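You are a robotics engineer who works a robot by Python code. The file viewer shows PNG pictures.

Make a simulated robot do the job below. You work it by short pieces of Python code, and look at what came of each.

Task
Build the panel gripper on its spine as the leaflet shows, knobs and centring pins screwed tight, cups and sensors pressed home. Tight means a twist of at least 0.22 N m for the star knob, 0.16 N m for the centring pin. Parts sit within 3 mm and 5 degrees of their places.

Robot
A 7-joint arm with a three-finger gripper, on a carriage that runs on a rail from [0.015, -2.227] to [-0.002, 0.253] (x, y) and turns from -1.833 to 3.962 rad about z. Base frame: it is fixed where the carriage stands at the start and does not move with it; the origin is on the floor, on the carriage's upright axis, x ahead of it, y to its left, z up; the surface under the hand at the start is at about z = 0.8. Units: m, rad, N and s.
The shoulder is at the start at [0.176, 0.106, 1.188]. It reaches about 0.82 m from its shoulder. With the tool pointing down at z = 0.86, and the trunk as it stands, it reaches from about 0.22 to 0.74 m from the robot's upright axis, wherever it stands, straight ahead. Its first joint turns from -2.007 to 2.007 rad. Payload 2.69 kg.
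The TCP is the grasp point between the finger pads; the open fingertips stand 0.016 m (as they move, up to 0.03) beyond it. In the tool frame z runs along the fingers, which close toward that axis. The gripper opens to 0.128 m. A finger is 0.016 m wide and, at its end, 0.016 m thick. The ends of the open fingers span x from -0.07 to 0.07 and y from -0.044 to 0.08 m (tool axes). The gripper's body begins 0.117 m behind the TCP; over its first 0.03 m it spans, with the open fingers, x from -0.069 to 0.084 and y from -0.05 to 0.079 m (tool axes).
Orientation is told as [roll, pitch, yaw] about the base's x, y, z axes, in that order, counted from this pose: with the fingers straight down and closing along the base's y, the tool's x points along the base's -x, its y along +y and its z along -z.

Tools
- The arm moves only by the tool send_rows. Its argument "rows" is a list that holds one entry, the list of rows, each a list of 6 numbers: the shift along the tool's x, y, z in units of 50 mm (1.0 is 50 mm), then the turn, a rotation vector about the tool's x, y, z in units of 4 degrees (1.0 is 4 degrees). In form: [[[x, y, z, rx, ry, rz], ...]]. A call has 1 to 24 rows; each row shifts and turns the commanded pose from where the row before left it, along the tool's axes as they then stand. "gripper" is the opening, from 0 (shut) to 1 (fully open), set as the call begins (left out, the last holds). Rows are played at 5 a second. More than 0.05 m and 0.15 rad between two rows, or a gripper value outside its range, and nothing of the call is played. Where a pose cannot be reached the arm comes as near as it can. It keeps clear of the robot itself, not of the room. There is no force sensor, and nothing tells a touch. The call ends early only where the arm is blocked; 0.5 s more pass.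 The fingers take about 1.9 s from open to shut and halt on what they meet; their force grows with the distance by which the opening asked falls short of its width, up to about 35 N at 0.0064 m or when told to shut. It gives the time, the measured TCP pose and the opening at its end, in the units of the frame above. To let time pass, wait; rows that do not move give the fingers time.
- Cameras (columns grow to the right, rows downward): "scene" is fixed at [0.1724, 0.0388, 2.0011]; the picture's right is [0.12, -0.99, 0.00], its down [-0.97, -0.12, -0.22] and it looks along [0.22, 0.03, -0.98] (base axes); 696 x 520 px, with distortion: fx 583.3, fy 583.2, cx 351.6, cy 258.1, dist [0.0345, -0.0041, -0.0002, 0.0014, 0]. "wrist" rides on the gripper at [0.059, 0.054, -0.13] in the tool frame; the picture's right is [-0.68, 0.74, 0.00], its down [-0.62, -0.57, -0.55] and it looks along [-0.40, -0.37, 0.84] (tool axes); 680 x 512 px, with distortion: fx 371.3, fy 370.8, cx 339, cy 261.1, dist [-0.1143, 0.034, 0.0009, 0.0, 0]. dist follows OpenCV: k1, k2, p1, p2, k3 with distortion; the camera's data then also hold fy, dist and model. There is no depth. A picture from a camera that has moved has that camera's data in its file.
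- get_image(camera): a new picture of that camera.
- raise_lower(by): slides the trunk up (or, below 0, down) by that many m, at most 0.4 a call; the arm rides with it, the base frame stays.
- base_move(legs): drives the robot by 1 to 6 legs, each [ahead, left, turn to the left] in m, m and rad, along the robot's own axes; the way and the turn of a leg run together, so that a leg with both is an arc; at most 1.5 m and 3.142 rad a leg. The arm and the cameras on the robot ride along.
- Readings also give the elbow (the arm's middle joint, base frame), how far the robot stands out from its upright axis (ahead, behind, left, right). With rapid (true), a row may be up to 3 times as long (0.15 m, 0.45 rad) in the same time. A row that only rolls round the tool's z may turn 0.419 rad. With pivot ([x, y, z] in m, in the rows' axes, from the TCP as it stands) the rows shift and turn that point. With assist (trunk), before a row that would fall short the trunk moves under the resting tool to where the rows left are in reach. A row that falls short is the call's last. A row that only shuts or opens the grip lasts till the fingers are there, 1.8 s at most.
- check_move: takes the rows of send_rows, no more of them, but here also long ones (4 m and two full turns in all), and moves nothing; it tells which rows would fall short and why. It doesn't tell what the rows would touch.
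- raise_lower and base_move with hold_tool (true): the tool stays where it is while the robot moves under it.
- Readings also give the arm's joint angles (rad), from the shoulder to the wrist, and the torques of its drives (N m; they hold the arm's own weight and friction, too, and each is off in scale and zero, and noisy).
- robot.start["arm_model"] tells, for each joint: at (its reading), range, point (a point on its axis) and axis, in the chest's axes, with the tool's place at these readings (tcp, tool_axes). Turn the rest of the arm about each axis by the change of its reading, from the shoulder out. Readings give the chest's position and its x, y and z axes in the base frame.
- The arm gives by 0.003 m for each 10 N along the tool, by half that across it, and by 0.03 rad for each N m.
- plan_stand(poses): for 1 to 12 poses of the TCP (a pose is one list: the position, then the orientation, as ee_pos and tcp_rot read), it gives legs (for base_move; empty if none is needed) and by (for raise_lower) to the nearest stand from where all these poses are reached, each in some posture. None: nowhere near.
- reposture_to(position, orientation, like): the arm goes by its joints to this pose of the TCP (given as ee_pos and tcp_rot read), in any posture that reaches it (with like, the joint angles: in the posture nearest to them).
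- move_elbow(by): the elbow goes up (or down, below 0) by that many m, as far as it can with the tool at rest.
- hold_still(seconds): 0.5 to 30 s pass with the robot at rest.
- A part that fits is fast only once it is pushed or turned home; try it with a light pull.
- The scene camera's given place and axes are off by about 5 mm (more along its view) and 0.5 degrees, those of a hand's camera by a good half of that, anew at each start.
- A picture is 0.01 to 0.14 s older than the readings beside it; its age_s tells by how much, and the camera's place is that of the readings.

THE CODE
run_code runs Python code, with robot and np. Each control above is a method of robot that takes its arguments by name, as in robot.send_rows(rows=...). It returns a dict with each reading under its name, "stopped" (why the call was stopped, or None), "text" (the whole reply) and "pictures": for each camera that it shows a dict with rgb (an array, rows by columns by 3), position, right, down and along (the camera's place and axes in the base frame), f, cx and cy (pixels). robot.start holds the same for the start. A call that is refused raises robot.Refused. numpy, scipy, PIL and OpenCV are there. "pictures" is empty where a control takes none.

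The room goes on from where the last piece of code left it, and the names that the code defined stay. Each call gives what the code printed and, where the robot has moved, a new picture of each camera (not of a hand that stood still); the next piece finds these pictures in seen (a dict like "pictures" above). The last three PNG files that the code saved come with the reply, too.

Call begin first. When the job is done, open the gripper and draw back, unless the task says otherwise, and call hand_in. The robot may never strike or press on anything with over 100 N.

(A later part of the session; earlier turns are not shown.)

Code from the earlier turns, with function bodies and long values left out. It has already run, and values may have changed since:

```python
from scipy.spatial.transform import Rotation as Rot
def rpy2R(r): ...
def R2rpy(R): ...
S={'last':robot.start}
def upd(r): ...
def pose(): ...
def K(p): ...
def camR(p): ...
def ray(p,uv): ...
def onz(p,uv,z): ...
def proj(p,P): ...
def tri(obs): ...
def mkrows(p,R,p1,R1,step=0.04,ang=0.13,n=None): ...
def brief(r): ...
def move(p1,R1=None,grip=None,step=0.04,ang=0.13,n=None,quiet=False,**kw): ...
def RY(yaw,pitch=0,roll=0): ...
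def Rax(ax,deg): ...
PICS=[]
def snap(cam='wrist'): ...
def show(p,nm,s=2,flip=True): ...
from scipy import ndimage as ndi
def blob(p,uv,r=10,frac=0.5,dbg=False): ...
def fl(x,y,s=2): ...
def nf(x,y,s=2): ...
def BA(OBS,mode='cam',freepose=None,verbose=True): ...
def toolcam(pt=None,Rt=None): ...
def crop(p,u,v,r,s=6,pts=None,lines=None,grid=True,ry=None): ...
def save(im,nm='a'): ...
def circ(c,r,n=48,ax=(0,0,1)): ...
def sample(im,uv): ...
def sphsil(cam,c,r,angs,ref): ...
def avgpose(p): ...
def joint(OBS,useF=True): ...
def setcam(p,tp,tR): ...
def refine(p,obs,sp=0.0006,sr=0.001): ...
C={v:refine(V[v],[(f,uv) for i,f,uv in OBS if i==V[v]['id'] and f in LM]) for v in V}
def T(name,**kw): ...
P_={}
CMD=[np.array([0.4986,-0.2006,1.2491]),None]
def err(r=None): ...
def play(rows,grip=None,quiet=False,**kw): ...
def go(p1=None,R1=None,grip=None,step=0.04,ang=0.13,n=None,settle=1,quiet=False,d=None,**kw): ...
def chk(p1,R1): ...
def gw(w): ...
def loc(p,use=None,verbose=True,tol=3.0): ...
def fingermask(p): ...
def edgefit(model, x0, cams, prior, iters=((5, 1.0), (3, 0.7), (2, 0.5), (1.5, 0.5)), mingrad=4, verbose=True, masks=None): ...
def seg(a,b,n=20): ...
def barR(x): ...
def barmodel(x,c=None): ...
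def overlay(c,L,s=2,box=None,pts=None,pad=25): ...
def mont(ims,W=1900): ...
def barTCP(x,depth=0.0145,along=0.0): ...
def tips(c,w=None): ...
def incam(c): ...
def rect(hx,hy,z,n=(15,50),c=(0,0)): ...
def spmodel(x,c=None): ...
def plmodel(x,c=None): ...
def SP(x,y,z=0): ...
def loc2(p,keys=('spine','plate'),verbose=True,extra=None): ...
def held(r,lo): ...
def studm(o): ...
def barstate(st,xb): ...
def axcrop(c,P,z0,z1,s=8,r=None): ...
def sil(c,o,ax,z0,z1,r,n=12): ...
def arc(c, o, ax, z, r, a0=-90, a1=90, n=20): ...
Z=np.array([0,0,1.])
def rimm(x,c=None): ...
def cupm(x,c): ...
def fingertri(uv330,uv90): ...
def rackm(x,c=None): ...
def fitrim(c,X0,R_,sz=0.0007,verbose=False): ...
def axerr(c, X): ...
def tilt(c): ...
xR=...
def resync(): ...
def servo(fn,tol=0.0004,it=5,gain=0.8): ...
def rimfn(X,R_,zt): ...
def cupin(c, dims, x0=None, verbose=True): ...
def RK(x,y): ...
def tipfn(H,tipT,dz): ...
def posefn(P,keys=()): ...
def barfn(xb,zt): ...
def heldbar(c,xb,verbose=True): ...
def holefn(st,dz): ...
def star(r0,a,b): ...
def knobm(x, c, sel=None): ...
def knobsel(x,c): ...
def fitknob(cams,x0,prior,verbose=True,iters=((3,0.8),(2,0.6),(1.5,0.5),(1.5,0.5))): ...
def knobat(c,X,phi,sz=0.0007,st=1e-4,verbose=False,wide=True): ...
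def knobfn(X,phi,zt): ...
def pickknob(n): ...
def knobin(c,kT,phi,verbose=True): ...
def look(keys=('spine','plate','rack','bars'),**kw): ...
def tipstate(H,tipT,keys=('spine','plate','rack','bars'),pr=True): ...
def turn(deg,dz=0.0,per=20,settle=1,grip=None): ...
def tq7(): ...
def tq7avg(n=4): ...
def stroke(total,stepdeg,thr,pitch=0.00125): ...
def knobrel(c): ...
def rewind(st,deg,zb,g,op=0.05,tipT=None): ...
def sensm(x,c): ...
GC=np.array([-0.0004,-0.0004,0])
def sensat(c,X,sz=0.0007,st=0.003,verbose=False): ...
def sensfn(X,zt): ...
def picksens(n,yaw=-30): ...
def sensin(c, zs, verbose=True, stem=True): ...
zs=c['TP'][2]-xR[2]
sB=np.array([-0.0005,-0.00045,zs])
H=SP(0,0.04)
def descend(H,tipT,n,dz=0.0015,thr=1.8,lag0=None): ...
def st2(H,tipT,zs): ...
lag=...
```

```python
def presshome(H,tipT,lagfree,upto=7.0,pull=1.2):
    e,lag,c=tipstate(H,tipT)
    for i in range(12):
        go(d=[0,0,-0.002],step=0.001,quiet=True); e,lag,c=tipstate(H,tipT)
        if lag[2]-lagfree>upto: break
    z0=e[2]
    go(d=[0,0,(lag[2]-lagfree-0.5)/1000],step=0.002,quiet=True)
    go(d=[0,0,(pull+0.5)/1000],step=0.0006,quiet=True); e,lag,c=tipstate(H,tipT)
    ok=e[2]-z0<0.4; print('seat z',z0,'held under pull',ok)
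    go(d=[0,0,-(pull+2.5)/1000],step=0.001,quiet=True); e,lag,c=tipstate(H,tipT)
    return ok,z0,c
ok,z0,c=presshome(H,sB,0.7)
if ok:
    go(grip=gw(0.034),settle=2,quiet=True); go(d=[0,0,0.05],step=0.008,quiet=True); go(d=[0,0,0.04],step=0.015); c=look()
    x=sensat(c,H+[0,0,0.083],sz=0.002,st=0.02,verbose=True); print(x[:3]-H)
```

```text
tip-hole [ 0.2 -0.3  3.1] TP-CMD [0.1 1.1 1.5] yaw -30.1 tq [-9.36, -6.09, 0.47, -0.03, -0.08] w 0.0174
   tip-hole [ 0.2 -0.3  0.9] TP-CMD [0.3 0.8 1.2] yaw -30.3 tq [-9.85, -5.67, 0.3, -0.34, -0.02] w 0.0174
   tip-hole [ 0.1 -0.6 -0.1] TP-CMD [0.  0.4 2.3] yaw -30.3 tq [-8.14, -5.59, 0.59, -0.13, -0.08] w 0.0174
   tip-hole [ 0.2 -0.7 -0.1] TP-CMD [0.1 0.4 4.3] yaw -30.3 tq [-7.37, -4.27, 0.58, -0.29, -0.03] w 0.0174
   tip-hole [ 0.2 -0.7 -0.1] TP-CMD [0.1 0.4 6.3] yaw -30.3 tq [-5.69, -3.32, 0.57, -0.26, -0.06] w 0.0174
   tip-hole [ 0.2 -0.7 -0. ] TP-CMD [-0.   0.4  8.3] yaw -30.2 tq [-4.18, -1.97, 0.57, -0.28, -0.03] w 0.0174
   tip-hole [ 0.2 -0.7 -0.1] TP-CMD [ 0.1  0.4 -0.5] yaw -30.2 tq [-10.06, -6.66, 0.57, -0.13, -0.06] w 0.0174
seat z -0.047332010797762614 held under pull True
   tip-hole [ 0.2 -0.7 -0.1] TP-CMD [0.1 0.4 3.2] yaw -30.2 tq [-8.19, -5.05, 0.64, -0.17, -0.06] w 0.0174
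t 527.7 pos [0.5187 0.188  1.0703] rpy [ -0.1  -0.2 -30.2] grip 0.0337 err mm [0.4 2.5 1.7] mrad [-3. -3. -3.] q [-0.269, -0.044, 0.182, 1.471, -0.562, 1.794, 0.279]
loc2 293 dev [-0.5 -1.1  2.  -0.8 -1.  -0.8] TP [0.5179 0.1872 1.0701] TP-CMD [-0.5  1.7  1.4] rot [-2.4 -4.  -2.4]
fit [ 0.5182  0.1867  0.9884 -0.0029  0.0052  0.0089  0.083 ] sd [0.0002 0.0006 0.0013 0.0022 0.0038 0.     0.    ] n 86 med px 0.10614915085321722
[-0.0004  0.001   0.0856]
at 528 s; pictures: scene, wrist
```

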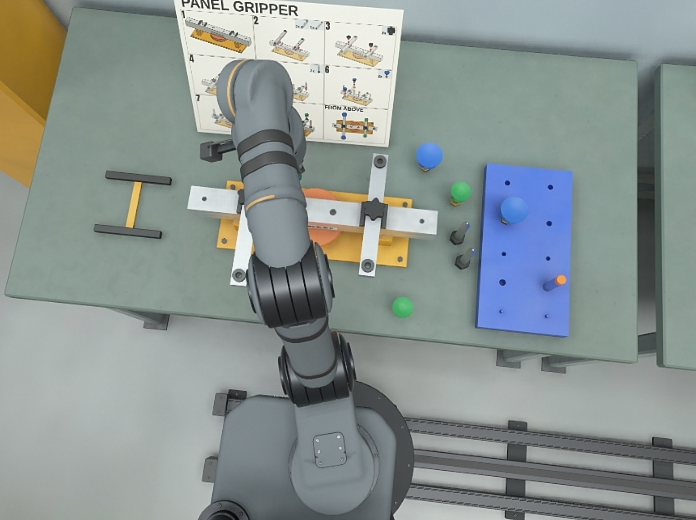

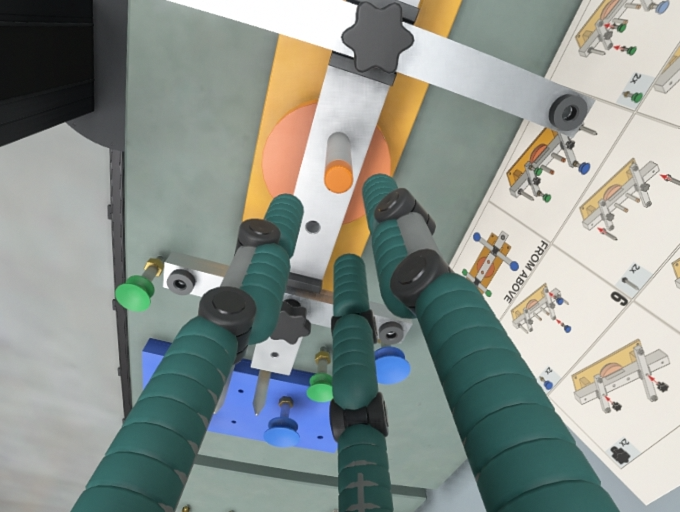

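```python
C['U1']=c
go([0.4325,-0.3397,1.06],RY(-30),quiet=True)
c0,c,x=picksens('sens2'); zs=c['TP'][2]-xR[2]; print(zs, c['TR'].T@(RK(-0.0801,-0.045)-c['TP'])); xs,L=sensin(c,zs,stem=False)
r=go(d=[0,0,0.025],step=0.003,quiet=True); held(r,0.012)
r=go(d=[0,0,0.03],step=0.006,quiet=True); held(r,0.012); c2=look(); xs2,L=sensin(c2,zs)
save(np.hstack([crop(cc,340,215,60,5,ry=90) for cc in (c0,c,c2)]))
```

```text
servo [ 0.45  0.05 -1.95] tilt mrad [ 0.3 -3.3]
   servo [ 0.22  0.02 -0.42] tilt mrad [ 1.4 -3.6]
   servo [-0.   -0.96 -1.21] tilt mrad [ 0.8 -2.8]
   servo [ 0.03 -0.59  0.27] tilt mrad [ 0.6 -3.5]
t 537.7 pos [ 0.4318 -0.339   0.9096] rpy [ -0.2  -0.2 -30.1] grip 0.0175 err mm [-1.   1.2  1.6] mrad [-4. -1. -2.] q [0.625, 0.251, 0.506, 1.665, -0.311, 1.134, -0.656]
loc2 298 dev [-0.1 -0.6 -0.2  0.2  0.2 -0.3] TP [ 0.4324 -0.3389  0.9097] TP-CMD [-0.4  1.3  1.7] rot [-3.8 -0.3 -3.1]
fit [ 0.4325 -0.3387  0.9139 -0.0019  0.0173  0.0088  0.083 ] sd [0.0002 0.0006 0.0009 0.0024 0.0046 0.     0.    ] n 46 med px 0.12229165244748694
0.07846113368946916 [-0.0006 -0.0006  0.0785]
fit [-0.0005 -0.0007 -0.0002  0.0001 -0.004   0.019 ] sd [0.0001 0.0001 0.0006 0.0006 0.0011 0.005 ] n 56 med px 0.11556547636079229
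loc2 299 dev [ 0.1  0.1  0.   0.2 -0.4  0.3] TP [ 0.432  -0.3393  0.9645] TP-CMD [-0.9  0.9  1.6] rot [-4.3 -2.  -3. ]
fit [-0.0006 -0.0005  0.0001  0.     -0.004   0.0197] sd [0.0001 0.0001 0.0006 0.0006 0.0011 0.0013] n 51 med px 0.11126816449908157
at 541 s; pictures: scene, wrist, a.png
```

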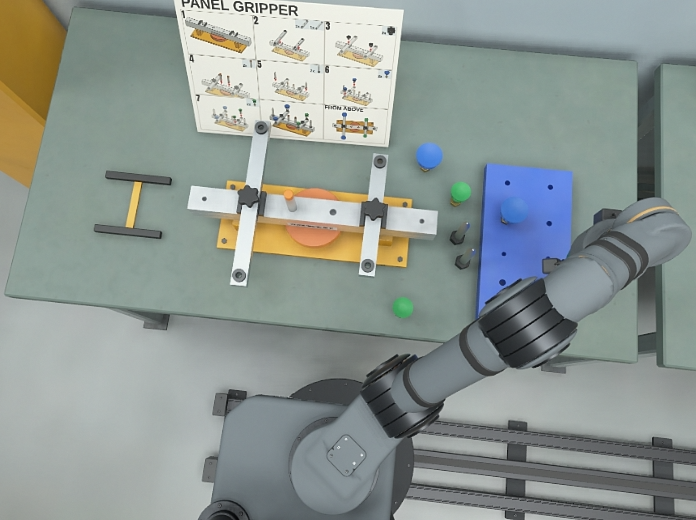

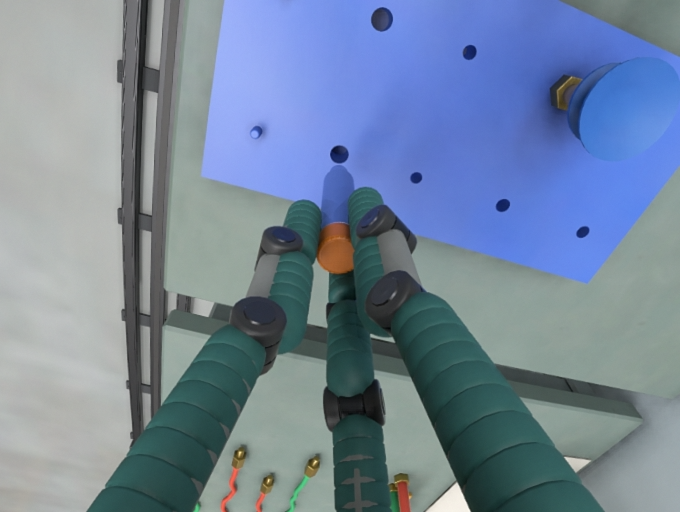

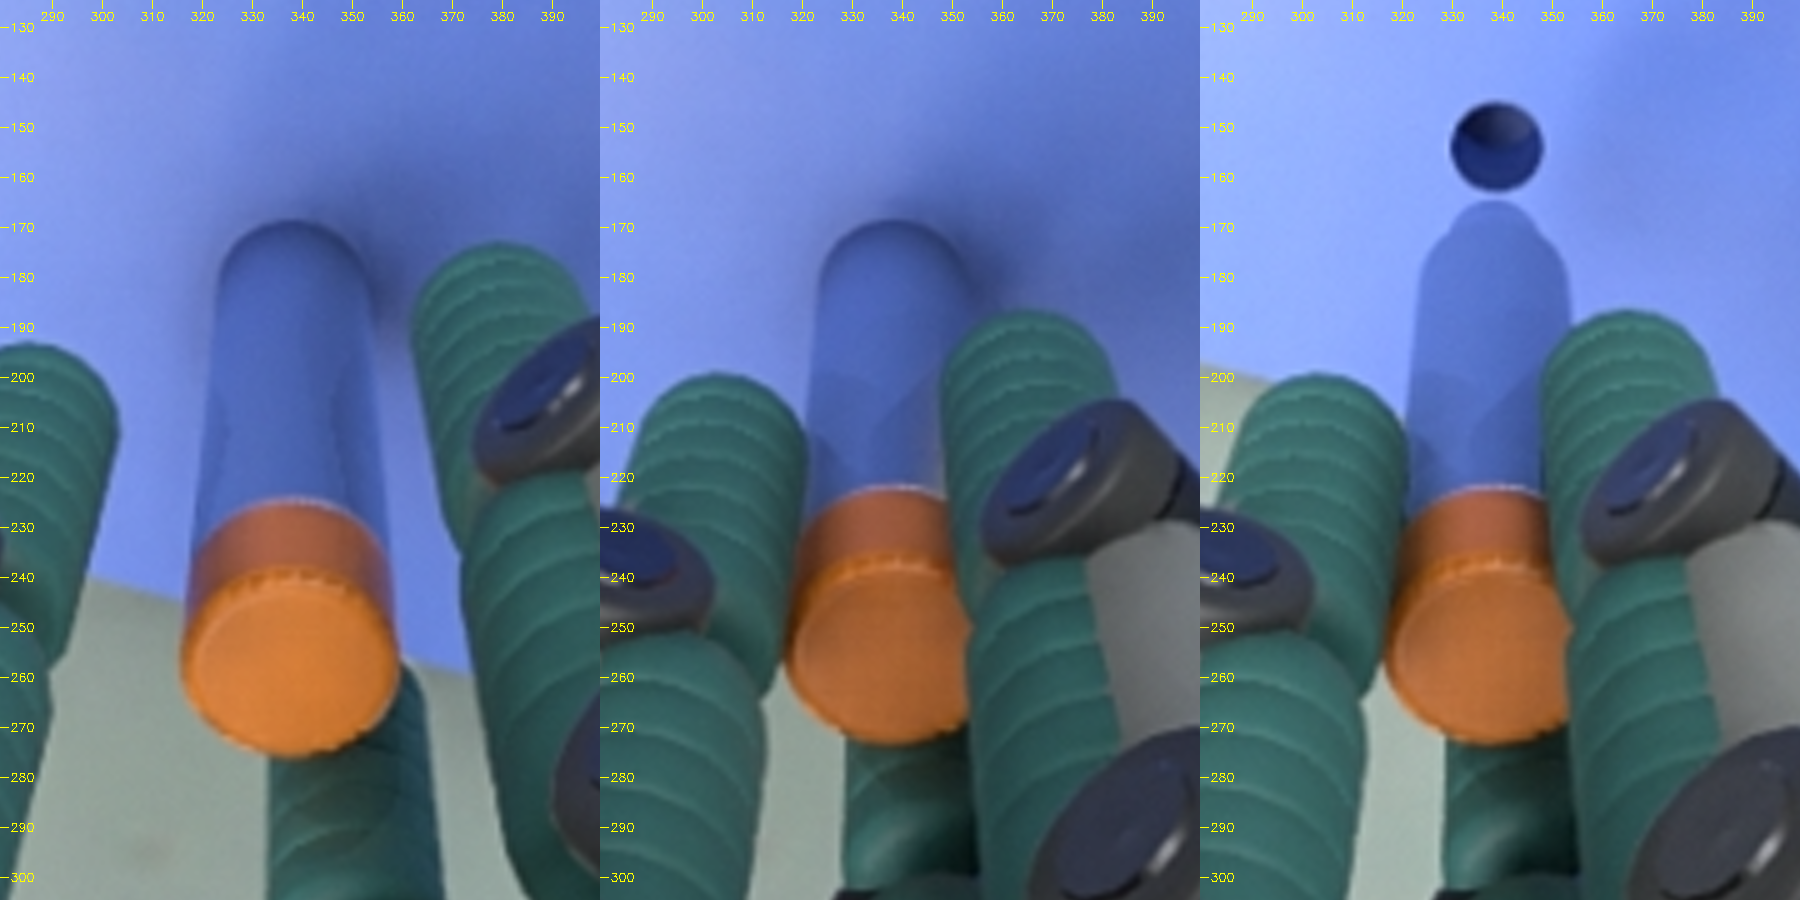

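```python
sB=np.array([-0.00055,-0.00055,zs]); H=SP(0,-0.04)
r=go(np.r_[CMD[0][:2],1.08],step=0.012,quiet=True); held(r,0.012)
r=go([H[0],H[1],1.08],RY(-30),step=0.02,quiet=True); held(r,0.012)
go(H+[0,0,0.024]-CMD[1]@sB,step=0.01); c=servo(tipfn(H,sB,0.020),tol=0.0004,gain=0.7,it=6)
save(crop(c,340,200,60,6))
e,lag,c,lag0=descend(H,sB,9,dz=0.002)
if e[2]<3.5:
    ok,z0,c=presshome(H,sB,lag0[2])
```

```text
t 550.9 pos [0.5195 0.1103 1.0067] rpy [  0.2   0.2 -30.3] grip 0.0175 err mm [0.5 3.8 1.5] mrad [ 5.  2. -5.] q [-0.133, 0.003, 0.143, 1.792, -0.407, 1.428, 0.248]
   servo [-0.28 -2.87 -5.66] tilt mrad [1.4 1.7]
   servo [-0.64 -0.28 -1.52] tilt mrad [-0.5  2. ]
   servo [-0.16 -0.14 -1.11] tilt mrad [0.2 1.5]
   servo [0.08 0.07 0.64] tilt mrad [0.7 1.5]
   tip-hole [-0.1  0.1 19.5] TP-CMD [0.7 2.3 1.3] yaw -30.3 tq [-9.0, -5.74, 0.05, -0.36, 0.0] w 0.0175
   tip-hole [ 0.3 -0.1 17.2] TP-CMD [1.  2.1 1. ] yaw -30.3 tq [-8.81, -5.62, -0.02, -0.36, -0.01] w 0.0175
   tip-hole [ 0.1 -0.5 15.5] TP-CMD [0.8 1.7 1.3] yaw -30.3 tq [-8.5, -6.04, -0.16, -0.3, -0.1] w 0.0175
   tip-hole [-0.1  0.2 13.3] TP-CMD [0.8 2.3 1.1] yaw -30.3 tq [-8.61, -6.05, -0.16, -0.28, -0.08] w 0.0175
   tip-hole [-0.1  0.2 11.4] TP-CMD [0.7 2.4 1.2] yaw -30.3 tq [-8.94, -5.53, -0.17, -0.44, -0.04] w 0.0175
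   tip-hole [-0.1 -0.   9.9] TP-CMD [0.6 2.2 1.7] yaw -30.3 tq [-8.44, -6.14, -0.18, -0.27, -0.09] w 0.0175
   tip-hole [-0.   0.2  7.6] TP-CMD [0.7 2.3 1.4] yaw -30.3 tq [-9.01, -5.7, -0.07, -0.33, -0.03] w 0.0175
   tip-hole [-0.3  0.4  5.4] TP-CMD [0.2 2.6 1.2] yaw -30.3 tq [-9.12, -5.49, 0.03, -0.17, -0.02] w 0.0175
   tip-hole [-0.4  0.3  4.1] TP-CMD [0.3 2.5 1.9] yaw -30.2 tq [-8.84, -5.5, -0.02, -0.27, -0.01] w 0.0175
   tip-hole [-0.3  0.1  2. ] TP-CMD [0.4 2.  1.9] yaw -30.2 tq [-8.86, -5.59, -0.34, -0.27, -0.08] w 0.0175
   tip-hole [-0.2 -0.   1.9] TP-CMD [0.4 1.9 1.7] yaw -30.2 tq [-8.86, -5.59, -0.34, -0.27, -0.08] w 0.0175
   tip-hole [ 0.1 -0.1 -0. ] TP-CMD [0.8 2.  1.8] yaw -30.2 tq [-8.85, -5.78, -0.28, -0.19, -0.02] w 0.0175
   tip-hole [ 0.1 -0.2 -0. ] TP-CMD [0.8 2.  3.8] yaw -30.2 tq [-6.81, -4.67, -0.22, -0.16, -0.04] w 0.0175
   tip-hole [ 0.1 -0.4 -0.2] TP-CMD [0.8 2.  5.6] yaw -30.3 tq [-5.36, -3.69, -0.21, -0.21, -0.04] w 0.0175
   tip-hole [ 0.3 -0.7 -0.3] TP-CMD [0.7 1.8 7.5] yaw -30.3 tq [-3.93, -2.61, -0.16, -0.19, -0.03] w 0.0175
   tip-hole [ 0.4 -0.5 -0.2] TP-CMD [0.7 2.  9.6] yaw -30.2 tq [-2.8, -0.72, -0.05, 0.04, -0.1] w 0.0175
   tip-hole [ 0.4 -0.3 -0. ] TP-CMD [0.9 2.2 0.2] yaw -30.3 tq [-9.26, -6.28, -0.14, -0.12, -0.07] w 0.0175
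seat z -0.15167863092890865 held under pull True
   tip-hole [ 0.3 -0.6 -0.2] TP-CMD [0.8 2.  3.8] yaw -30.1 tq [-8.04, -4.42, -0.07, 0.0, 0.0] w 0.0175
at 565 s; pictures: scene, wrist, a.png
```

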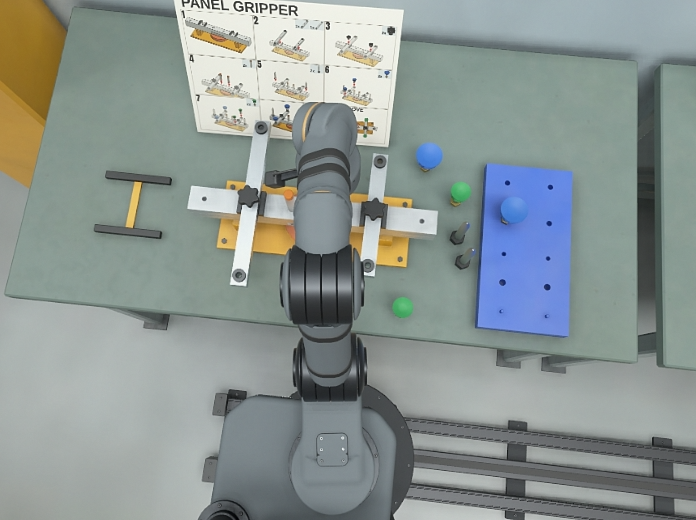

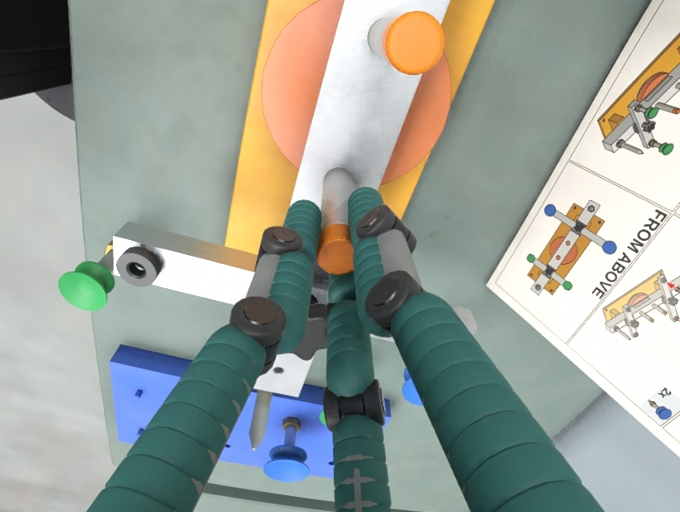

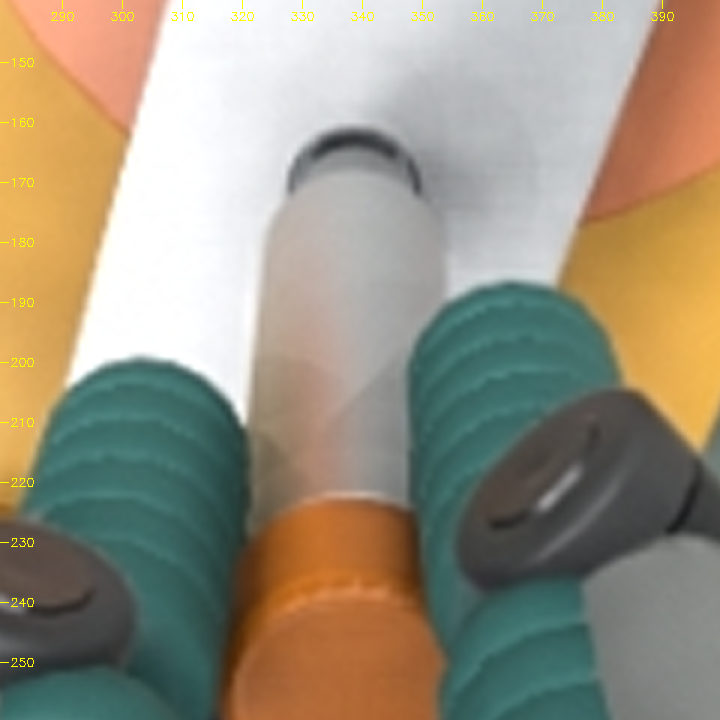

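```python
go(grip=gw(0.034),settle=2,quiet=True); go(d=[0,0,0.05],step=0.008,quiet=True); go(d=[0,0,0.04],step=0.015,quiet=True); C['U2']=look()
go([0.49,-0.09,1.05],RY(-30),grip=gw(0.06)); C['U3']=look()
cP=loc2(PICS[70],keys=('spine','plate','rack'),verbose=False); cQ=loc2(PICS[115],keys=('spine','plate','rack'),verbose=False)
ims=[]
for cc in (cP,cQ,C['K3'],C['U3']):
    ims.append(axcrop(cc,P_['pin1'],0.803,0.933,5))
save(mont(ims))
```

```text
loc2 322 dev [-0.5 -1.2 -0.5 -0.3 -0.  -0.4] TP [0.5204 0.1061 1.0683] TP-CMD [2.2 1.9 1.1] rot [-2.3 -3.9 -2.6]
t 570.8 pos [ 0.4916 -0.0878  1.0532] rpy [  0.   -0.2 -30.1] grip 0.0595 err mm [1.6 2.2 3.2] mrad [-2. -3. -2.] q [0.26, 0.07, 0.084, 1.669, -0.501, 1.66, -0.304]
loc2 323 dev [ 0.7 -0.8  1.3 -0.3 -0.1  0.9] TP [ 0.4915 -0.0882  1.0542] TP-CMD [1.5 1.8 4.2] rot [-1.1 -4.  -1.8]
at 571 s; pictures: scene, wrist, a.png
```

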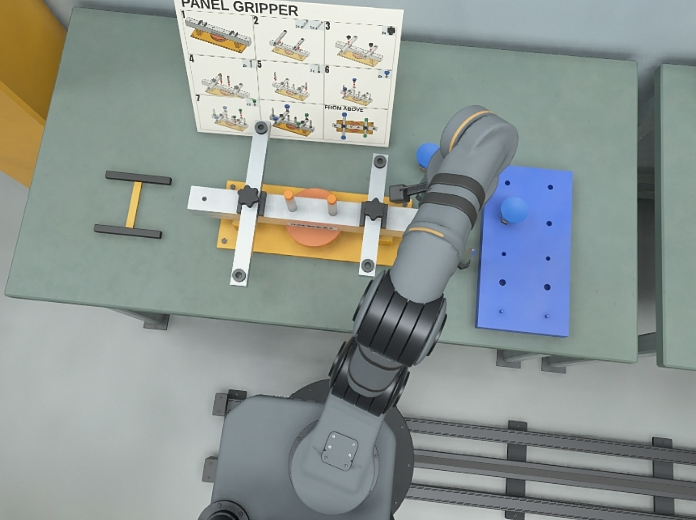

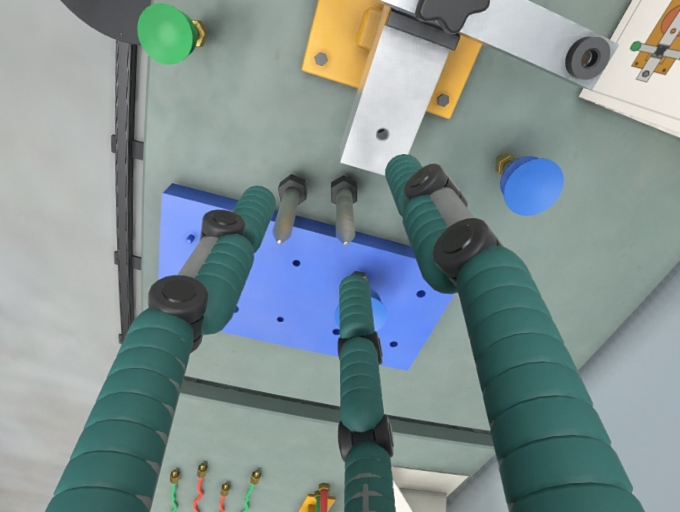

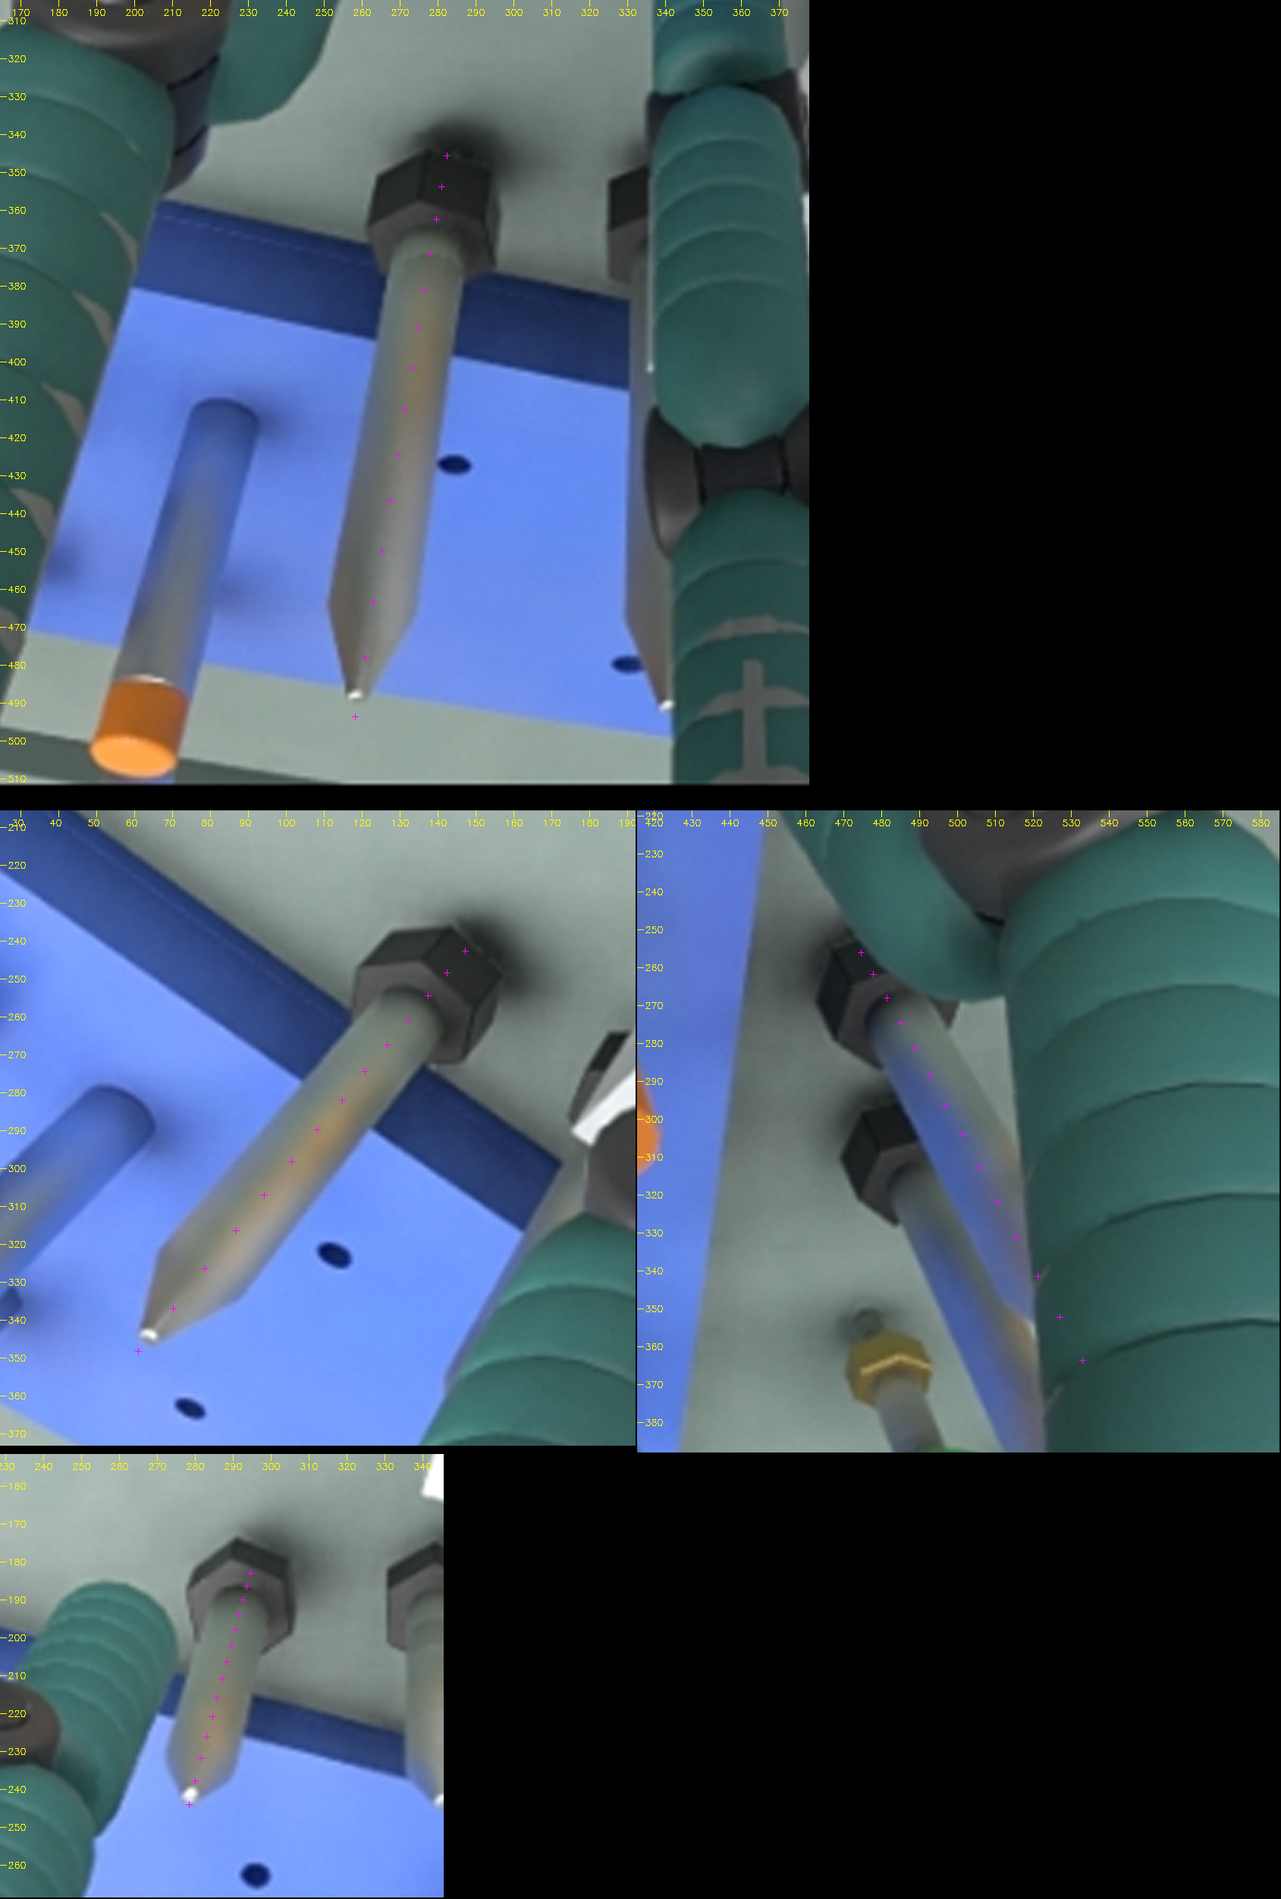

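```python
def hexedges(c,o,ax,phi,R,z0,z1,ref=np.array([1.,0,0])):
    e1=ref-ax*(ref@ax); e1/=np.linalg.norm(e1); e2=np.cross(ax,e1); V=[R*(np.cos(phi+k*np.pi/3)*e1+np.sin(phi+k*np.pi/3)*e2) for k in range(7)]
    return [(o+V[k]+ax*z0,o+V[k+1]+ax*z0,o+V[k]+ax*z1,o+V[k+1]+ax*z1) for k in range(6)]
def pinsel(x,c,ax=Z):
    v=c['position']-x[:3]; v=v-ax*(v@ax); v/=np.linalg.norm(v); out=[]
    for k,(a,b,_,_) in enumerate(hexedges(c,x[:3],ax,x[5],0.0135,0,0)):
        n=(a+b)/2-x[:3]; f=n@v/np.linalg.norm(n)
        if f>0.15: out+=[(k,0)]
        if -0.6<f<-0.05: out+=[(k,1)]
    return out
def pinm(x,c,sel,top=True,zmax=0.108):
    # x: bottom centre(3), tilt(2), phi, Rhex, z0, z1, rshaft, H
    ax=np.array([x[3],x[4],1.]); ax/=np.linalg.norm(ax); o=x[:3]; E=hexedges(c,o,ax,x[5],x[6],x[7],x[8])
    L=[seg(E[k][2*t],E[k][2*t+1],10)[1:-1] for k,t in sel]+sil(c,o,ax,0.045,zmax,x[9],24)
    if top:
        a=sil(c,o,ax,0.113,0.113,x[9]-0.0064*2/16,2); b=sil(c,o,ax,x[10],x[10],0.0016,2)
    return L
PN={}
ims=[]
for n,ks in (('pin1',['D','E','H','F','U3','T1',cP,cQ]),('pin2',['D','E','H','C','U3','T1'])):
    cams=[C[k] if isinstance(k,str) else k for k in ks]; best=None
    for ph in np.radians([0,15,30,45]):
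        x0=np.r_[P_[n][:2],0.803,0,0,ph,0.0138,0.012,0.026,0.008,0.127]; sels={id(c):pinsel(x0,c) for c in cams}
        x=edgefit(lambda x,c:pinm(x,c,sels[id(c)]),x0,cams,[.001,.001,1e-6,.003,.003,.2,.002,.003,.003,.001,1e-6],verbose=False)
        sc=np.mean([np.linalg.norm(np.gradient(ndi.gaussian_filter(c['rgb'].astype(float).mean(2),0.8)),axis=0)[tuple(np.clip(proj(c,np.vstack(pinm(x,c,sels[id(c)])[:-2])).round().astype(int)[:,::-1],0,[511,679]).T)].mean() for c in cams])
        if best is None or sc>best[0]: best=(sc,x)
    x0=best[1]; sels={id(c):pinsel(x0,c) for c in cams}
    PN[n]=edgefit(lambda x,c:pinm(x,c,sels[id(c)]),x0,cams,[.001,.001,1e-6,.003,.003,.2,.002,.003,.003,.001,1e-6])
    ims+=[overlay(c,pinm(PN[n],c,sels[id(c)]),5,pad=12) for c in cams[-4:]]
save(mont(ims))
```

```text
fit [ 0.4673 -0.1679  0.803  -0.0001  0.0008  0.9396  0.0156  0.0131  0.0281  0.0079  0.127 ] sd [0.0001 0.0001 0.     0.0009 0.001  0.0097 0.0001 0.0002 0.0003 0.     0.    ] n 649 med px 0.10904751610189152
fit [ 0.5182 -0.1534  0.803  -0.0006 -0.0001  0.844   0.0156  0.0134  0.0279  0.0079  0.127 ] sd [0.0001 0.0001 0.     0.0013 0.001  0.0117 0.0001 0.0004 0.0006 0.     0.    ] n 436 med px 0.10855654116185759
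at 571 s; pictures: a.png
```

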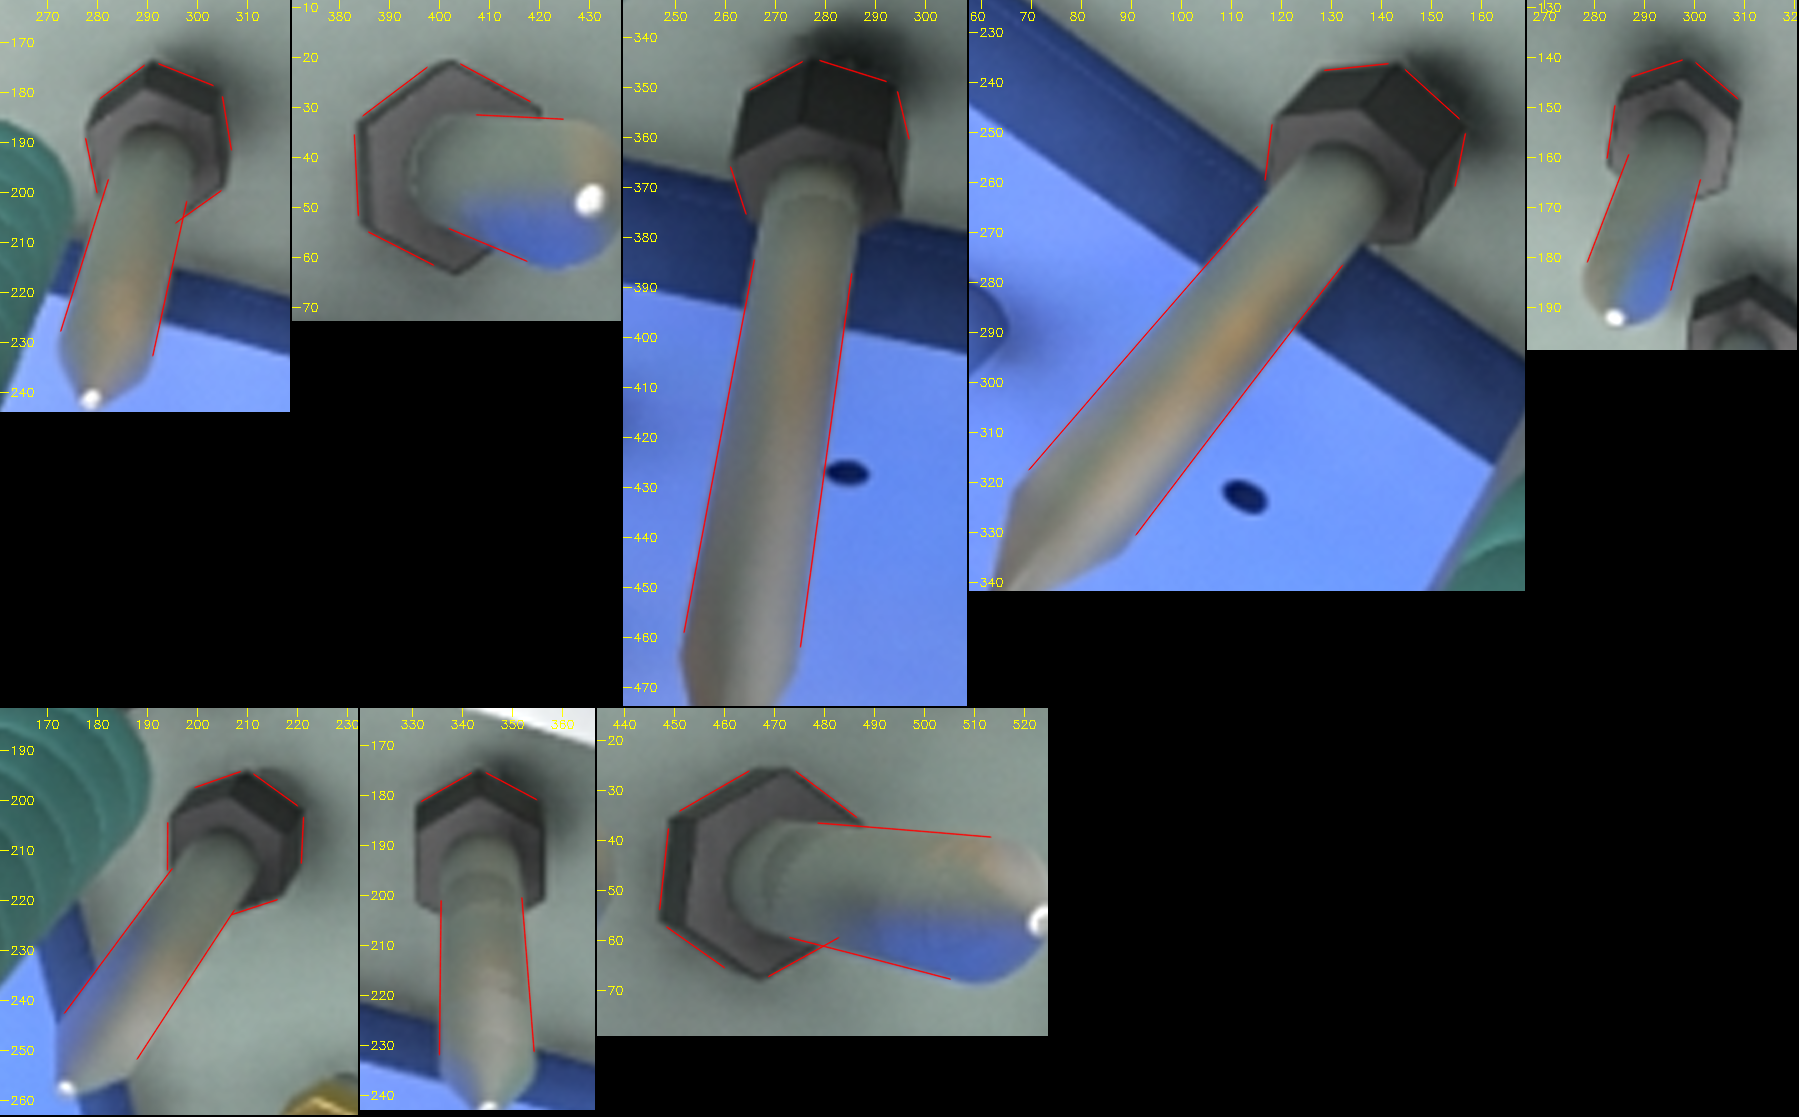

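```python
CMD[0]=CMD[0]+np.array([0.001,0.0015,0.002]); CMD[1]=Rot.from_rotvec([0,-0.001,-0.002]).as_matrix()@CMD[1]
PD=np.array([0.0156,0.0132,0.028,0.0079,0.127])
def pinat(c,B,phi,sz=1e-4,st=0.001,zmax=0.108,verbose=False,sphi=0.05):
    x0=np.r_[B,0,0,phi,PD]; sel=pinsel(x0,c)
    x=edgefit(lambda x,c:pinm(x,c,sel,zmax=zmax),x0,[c],[.002,.002,sz,st,st,sphi]+[1e-6]*5,verbose=verbose); return x,pinm(x,c,sel,zmax=zmax)
def pinfn(B,phi,zt,zmax):
    def fn():
        c=look(verbose=False); x,L=pinat(c,B,phi,zmax=zmax); e,z=axerr(c,x[:3]+[0,0,0.075]-c['TR']@GC); e[2]=zt-(z+0.075); return e,c
    return fn
def pickpin(n,yaw):
    B=PN[n][:3]; phi=PN[n][5]
    go([B[0],B[1],1.0],RY(yaw),grip=gw(0.032),quiet=True)
    go(B+[0,0,0.165],step=0.012,quiet=True); c=servo(pinfn(B,phi,0.165,0.108),tol=0.001,it=3)
    go(d=[0,0,-0.040],step=0.008,quiet=True); c=servo(pinfn(B,phi,0.125,0.108),tol=0.001,it=2)
    go(d=[0,0,-0.033],step=0.008,quiet=True); c0=servo(pinfn(B,phi,0.092,0.1),tol=0.00045,it=6,gain=0.6)
    return c0
c0=pickpin('pin1',-14); x,L=pinat(c0,PN['pin1'][:3],PN['pin1'][5],verbose=True); save(overlay(c0,L,6,pad=40))
```

```text
servo [1.   1.33 0.59] tilt mrad [-0.3  3.3]
   servo [-0.35 -0.33  0.29] tilt mrad [0.5 2.5]
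   servo [ 0.33 -0.07 -0.08] tilt mrad [0.2 2.6]
   servo [0.25 0.13 0.17] tilt mrad [-0.4  2.8]
fit [ 0.467  -0.1679  0.803  -0.0004 -0.      0.9248  0.0156  0.0132  0.028   0.0079  0.127 ] sd [0.0001 0.0001 0.0001 0.001  0.001  0.0165 0.     0.     0.     0.     0.    ] n 72 med px 0.11872956511993851
at 576 s; pictures: scene, wrist, a.png
```

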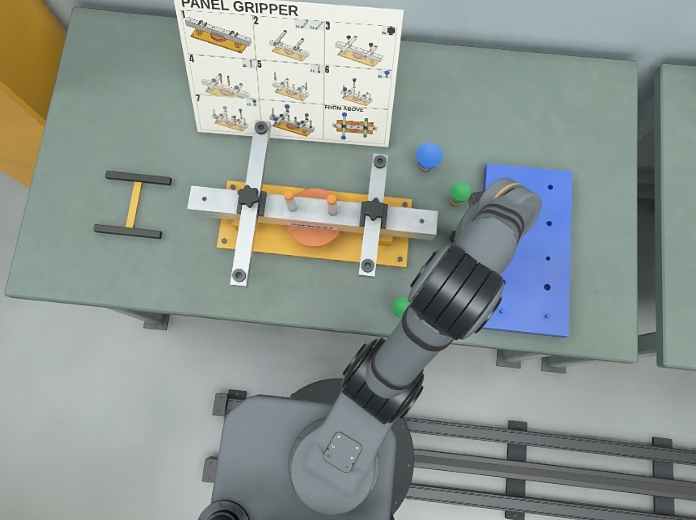

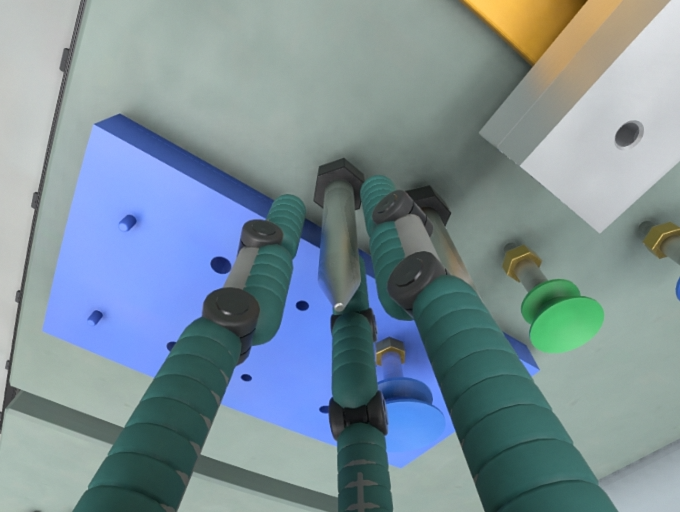

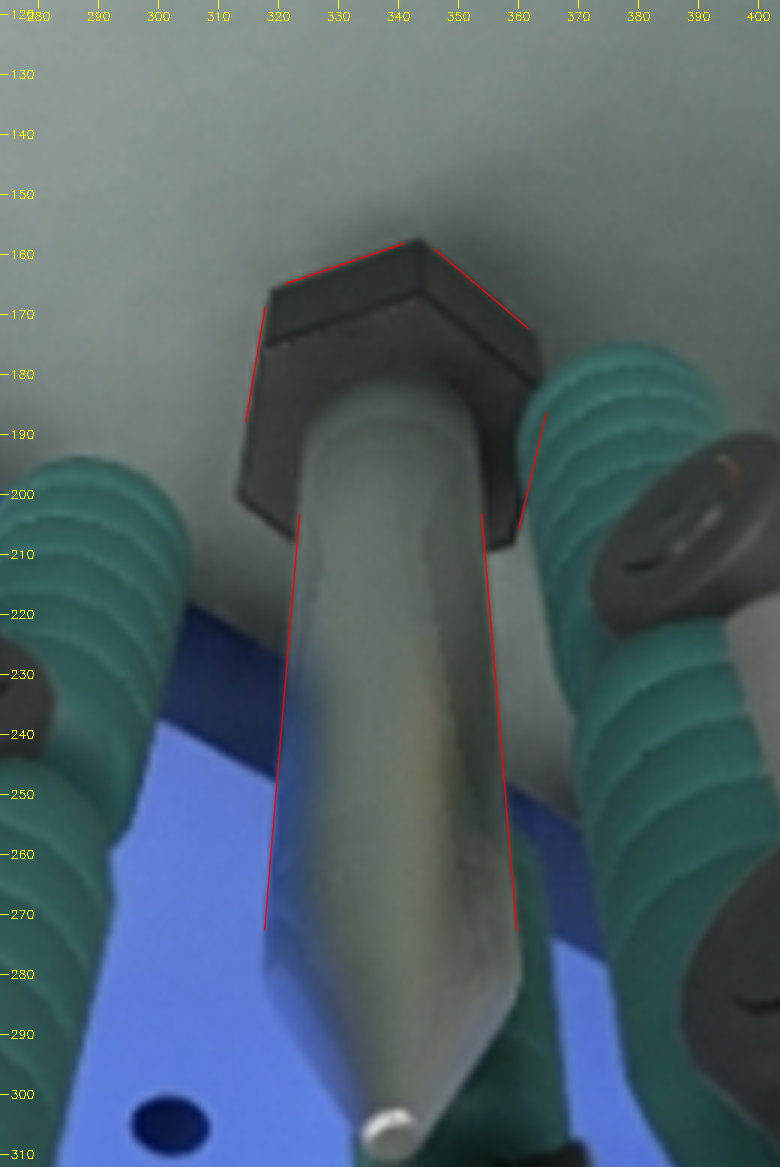

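```python
def pinin(c,pB,phiT,verbose=True,sz=1e-4):
    # pB: stub end in the tool frame; phiT: hex angle minus tool yaw
    yaw=np.arctan2(-c['TR'][1,0],-c['TR'][0,0]); B=c['TP']+c['TR']@pB
    x0=np.r_[B,-c['TR'][0,2],-c['TR'][1,2],phiT+yaw,PD]; sel=pinsel(x0,c)
    x=edgefit(lambda x,c:pinm(x,c,sel,zmax=0.06),x0,[c],[.001,.001,sz,.002,.002,.1]+[1e-6]*5,verbose=False)
    b=c['TR'].T@(x[:3]-c['TP'])
    if verbose: print('   pin end in hand',(b*1000).round(2),'hex angle',round(np.degrees(x[5]-yaw),1))
    return b,x[5]-yaw,pinm(x,c,sel,zmax=0.06)
def grabpin(n):
    go(grip=gw(0.021),quiet=True); r=go(grip=0,settle=2); c=look()
    pB=c['TR'].T@(PN[n][:3]-c['TP']); phiT=PN[n][5]-np.arctan2(-c['TR'][1,0],-c['TR'][0,0]); print(pB)
    pB,phiT,L=pinin(c,pB,phiT)
    r=go(d=[0,0,0.008],step=0.002,quiet=True); held(r,0.012); c1=look(verbose=False); pinin(c1,pB,phiT)
    r=go(d=[0,0,0.04],step=0.005,quiet=True); held(r,0.012); c2=look(verbose=False); pB,phiT,L=pinin(c2,pB,phiT)
    save(np.hstack([crop(cc,340,225,60,5,ry=100) for cc in (c,c1)]+[overlay(c2,L,5,box=[280,125,400,325])]))
    return pB,phiT
pB,phiT=grabpin('pin1')
```

```text
t 577.8 pos [ 0.4665 -0.1656  0.8953] rpy [  0.2   0.  -13.8] grip 0.0155 err mm [-1.6  1.2 -0.2] mrad [ 3. -1.  3.] q [0.41, 0.115, 0.304, 2.087, -0.229, 0.876, -0.515]
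loc2 328 dev [ 0.4  1.  -0.2 -0.2 -0.2  0.3] TP [ 0.4671 -0.1669  0.8955] TP-CMD [-1.  -0.1 -0. ] rot [2.9 0.9 2.3]
[-0.0005 -0.0011  0.0925]
   pin end in hand [-0.45 -0.8  92.46] hex angle 66.6
   pin end in hand [-0.44 -0.81 92.46] hex angle 66.5
   pin end in hand [-0.37 -0.8  92.46] hex angle 66.6
at 581 s; pictures: scene, wrist, a.png
```

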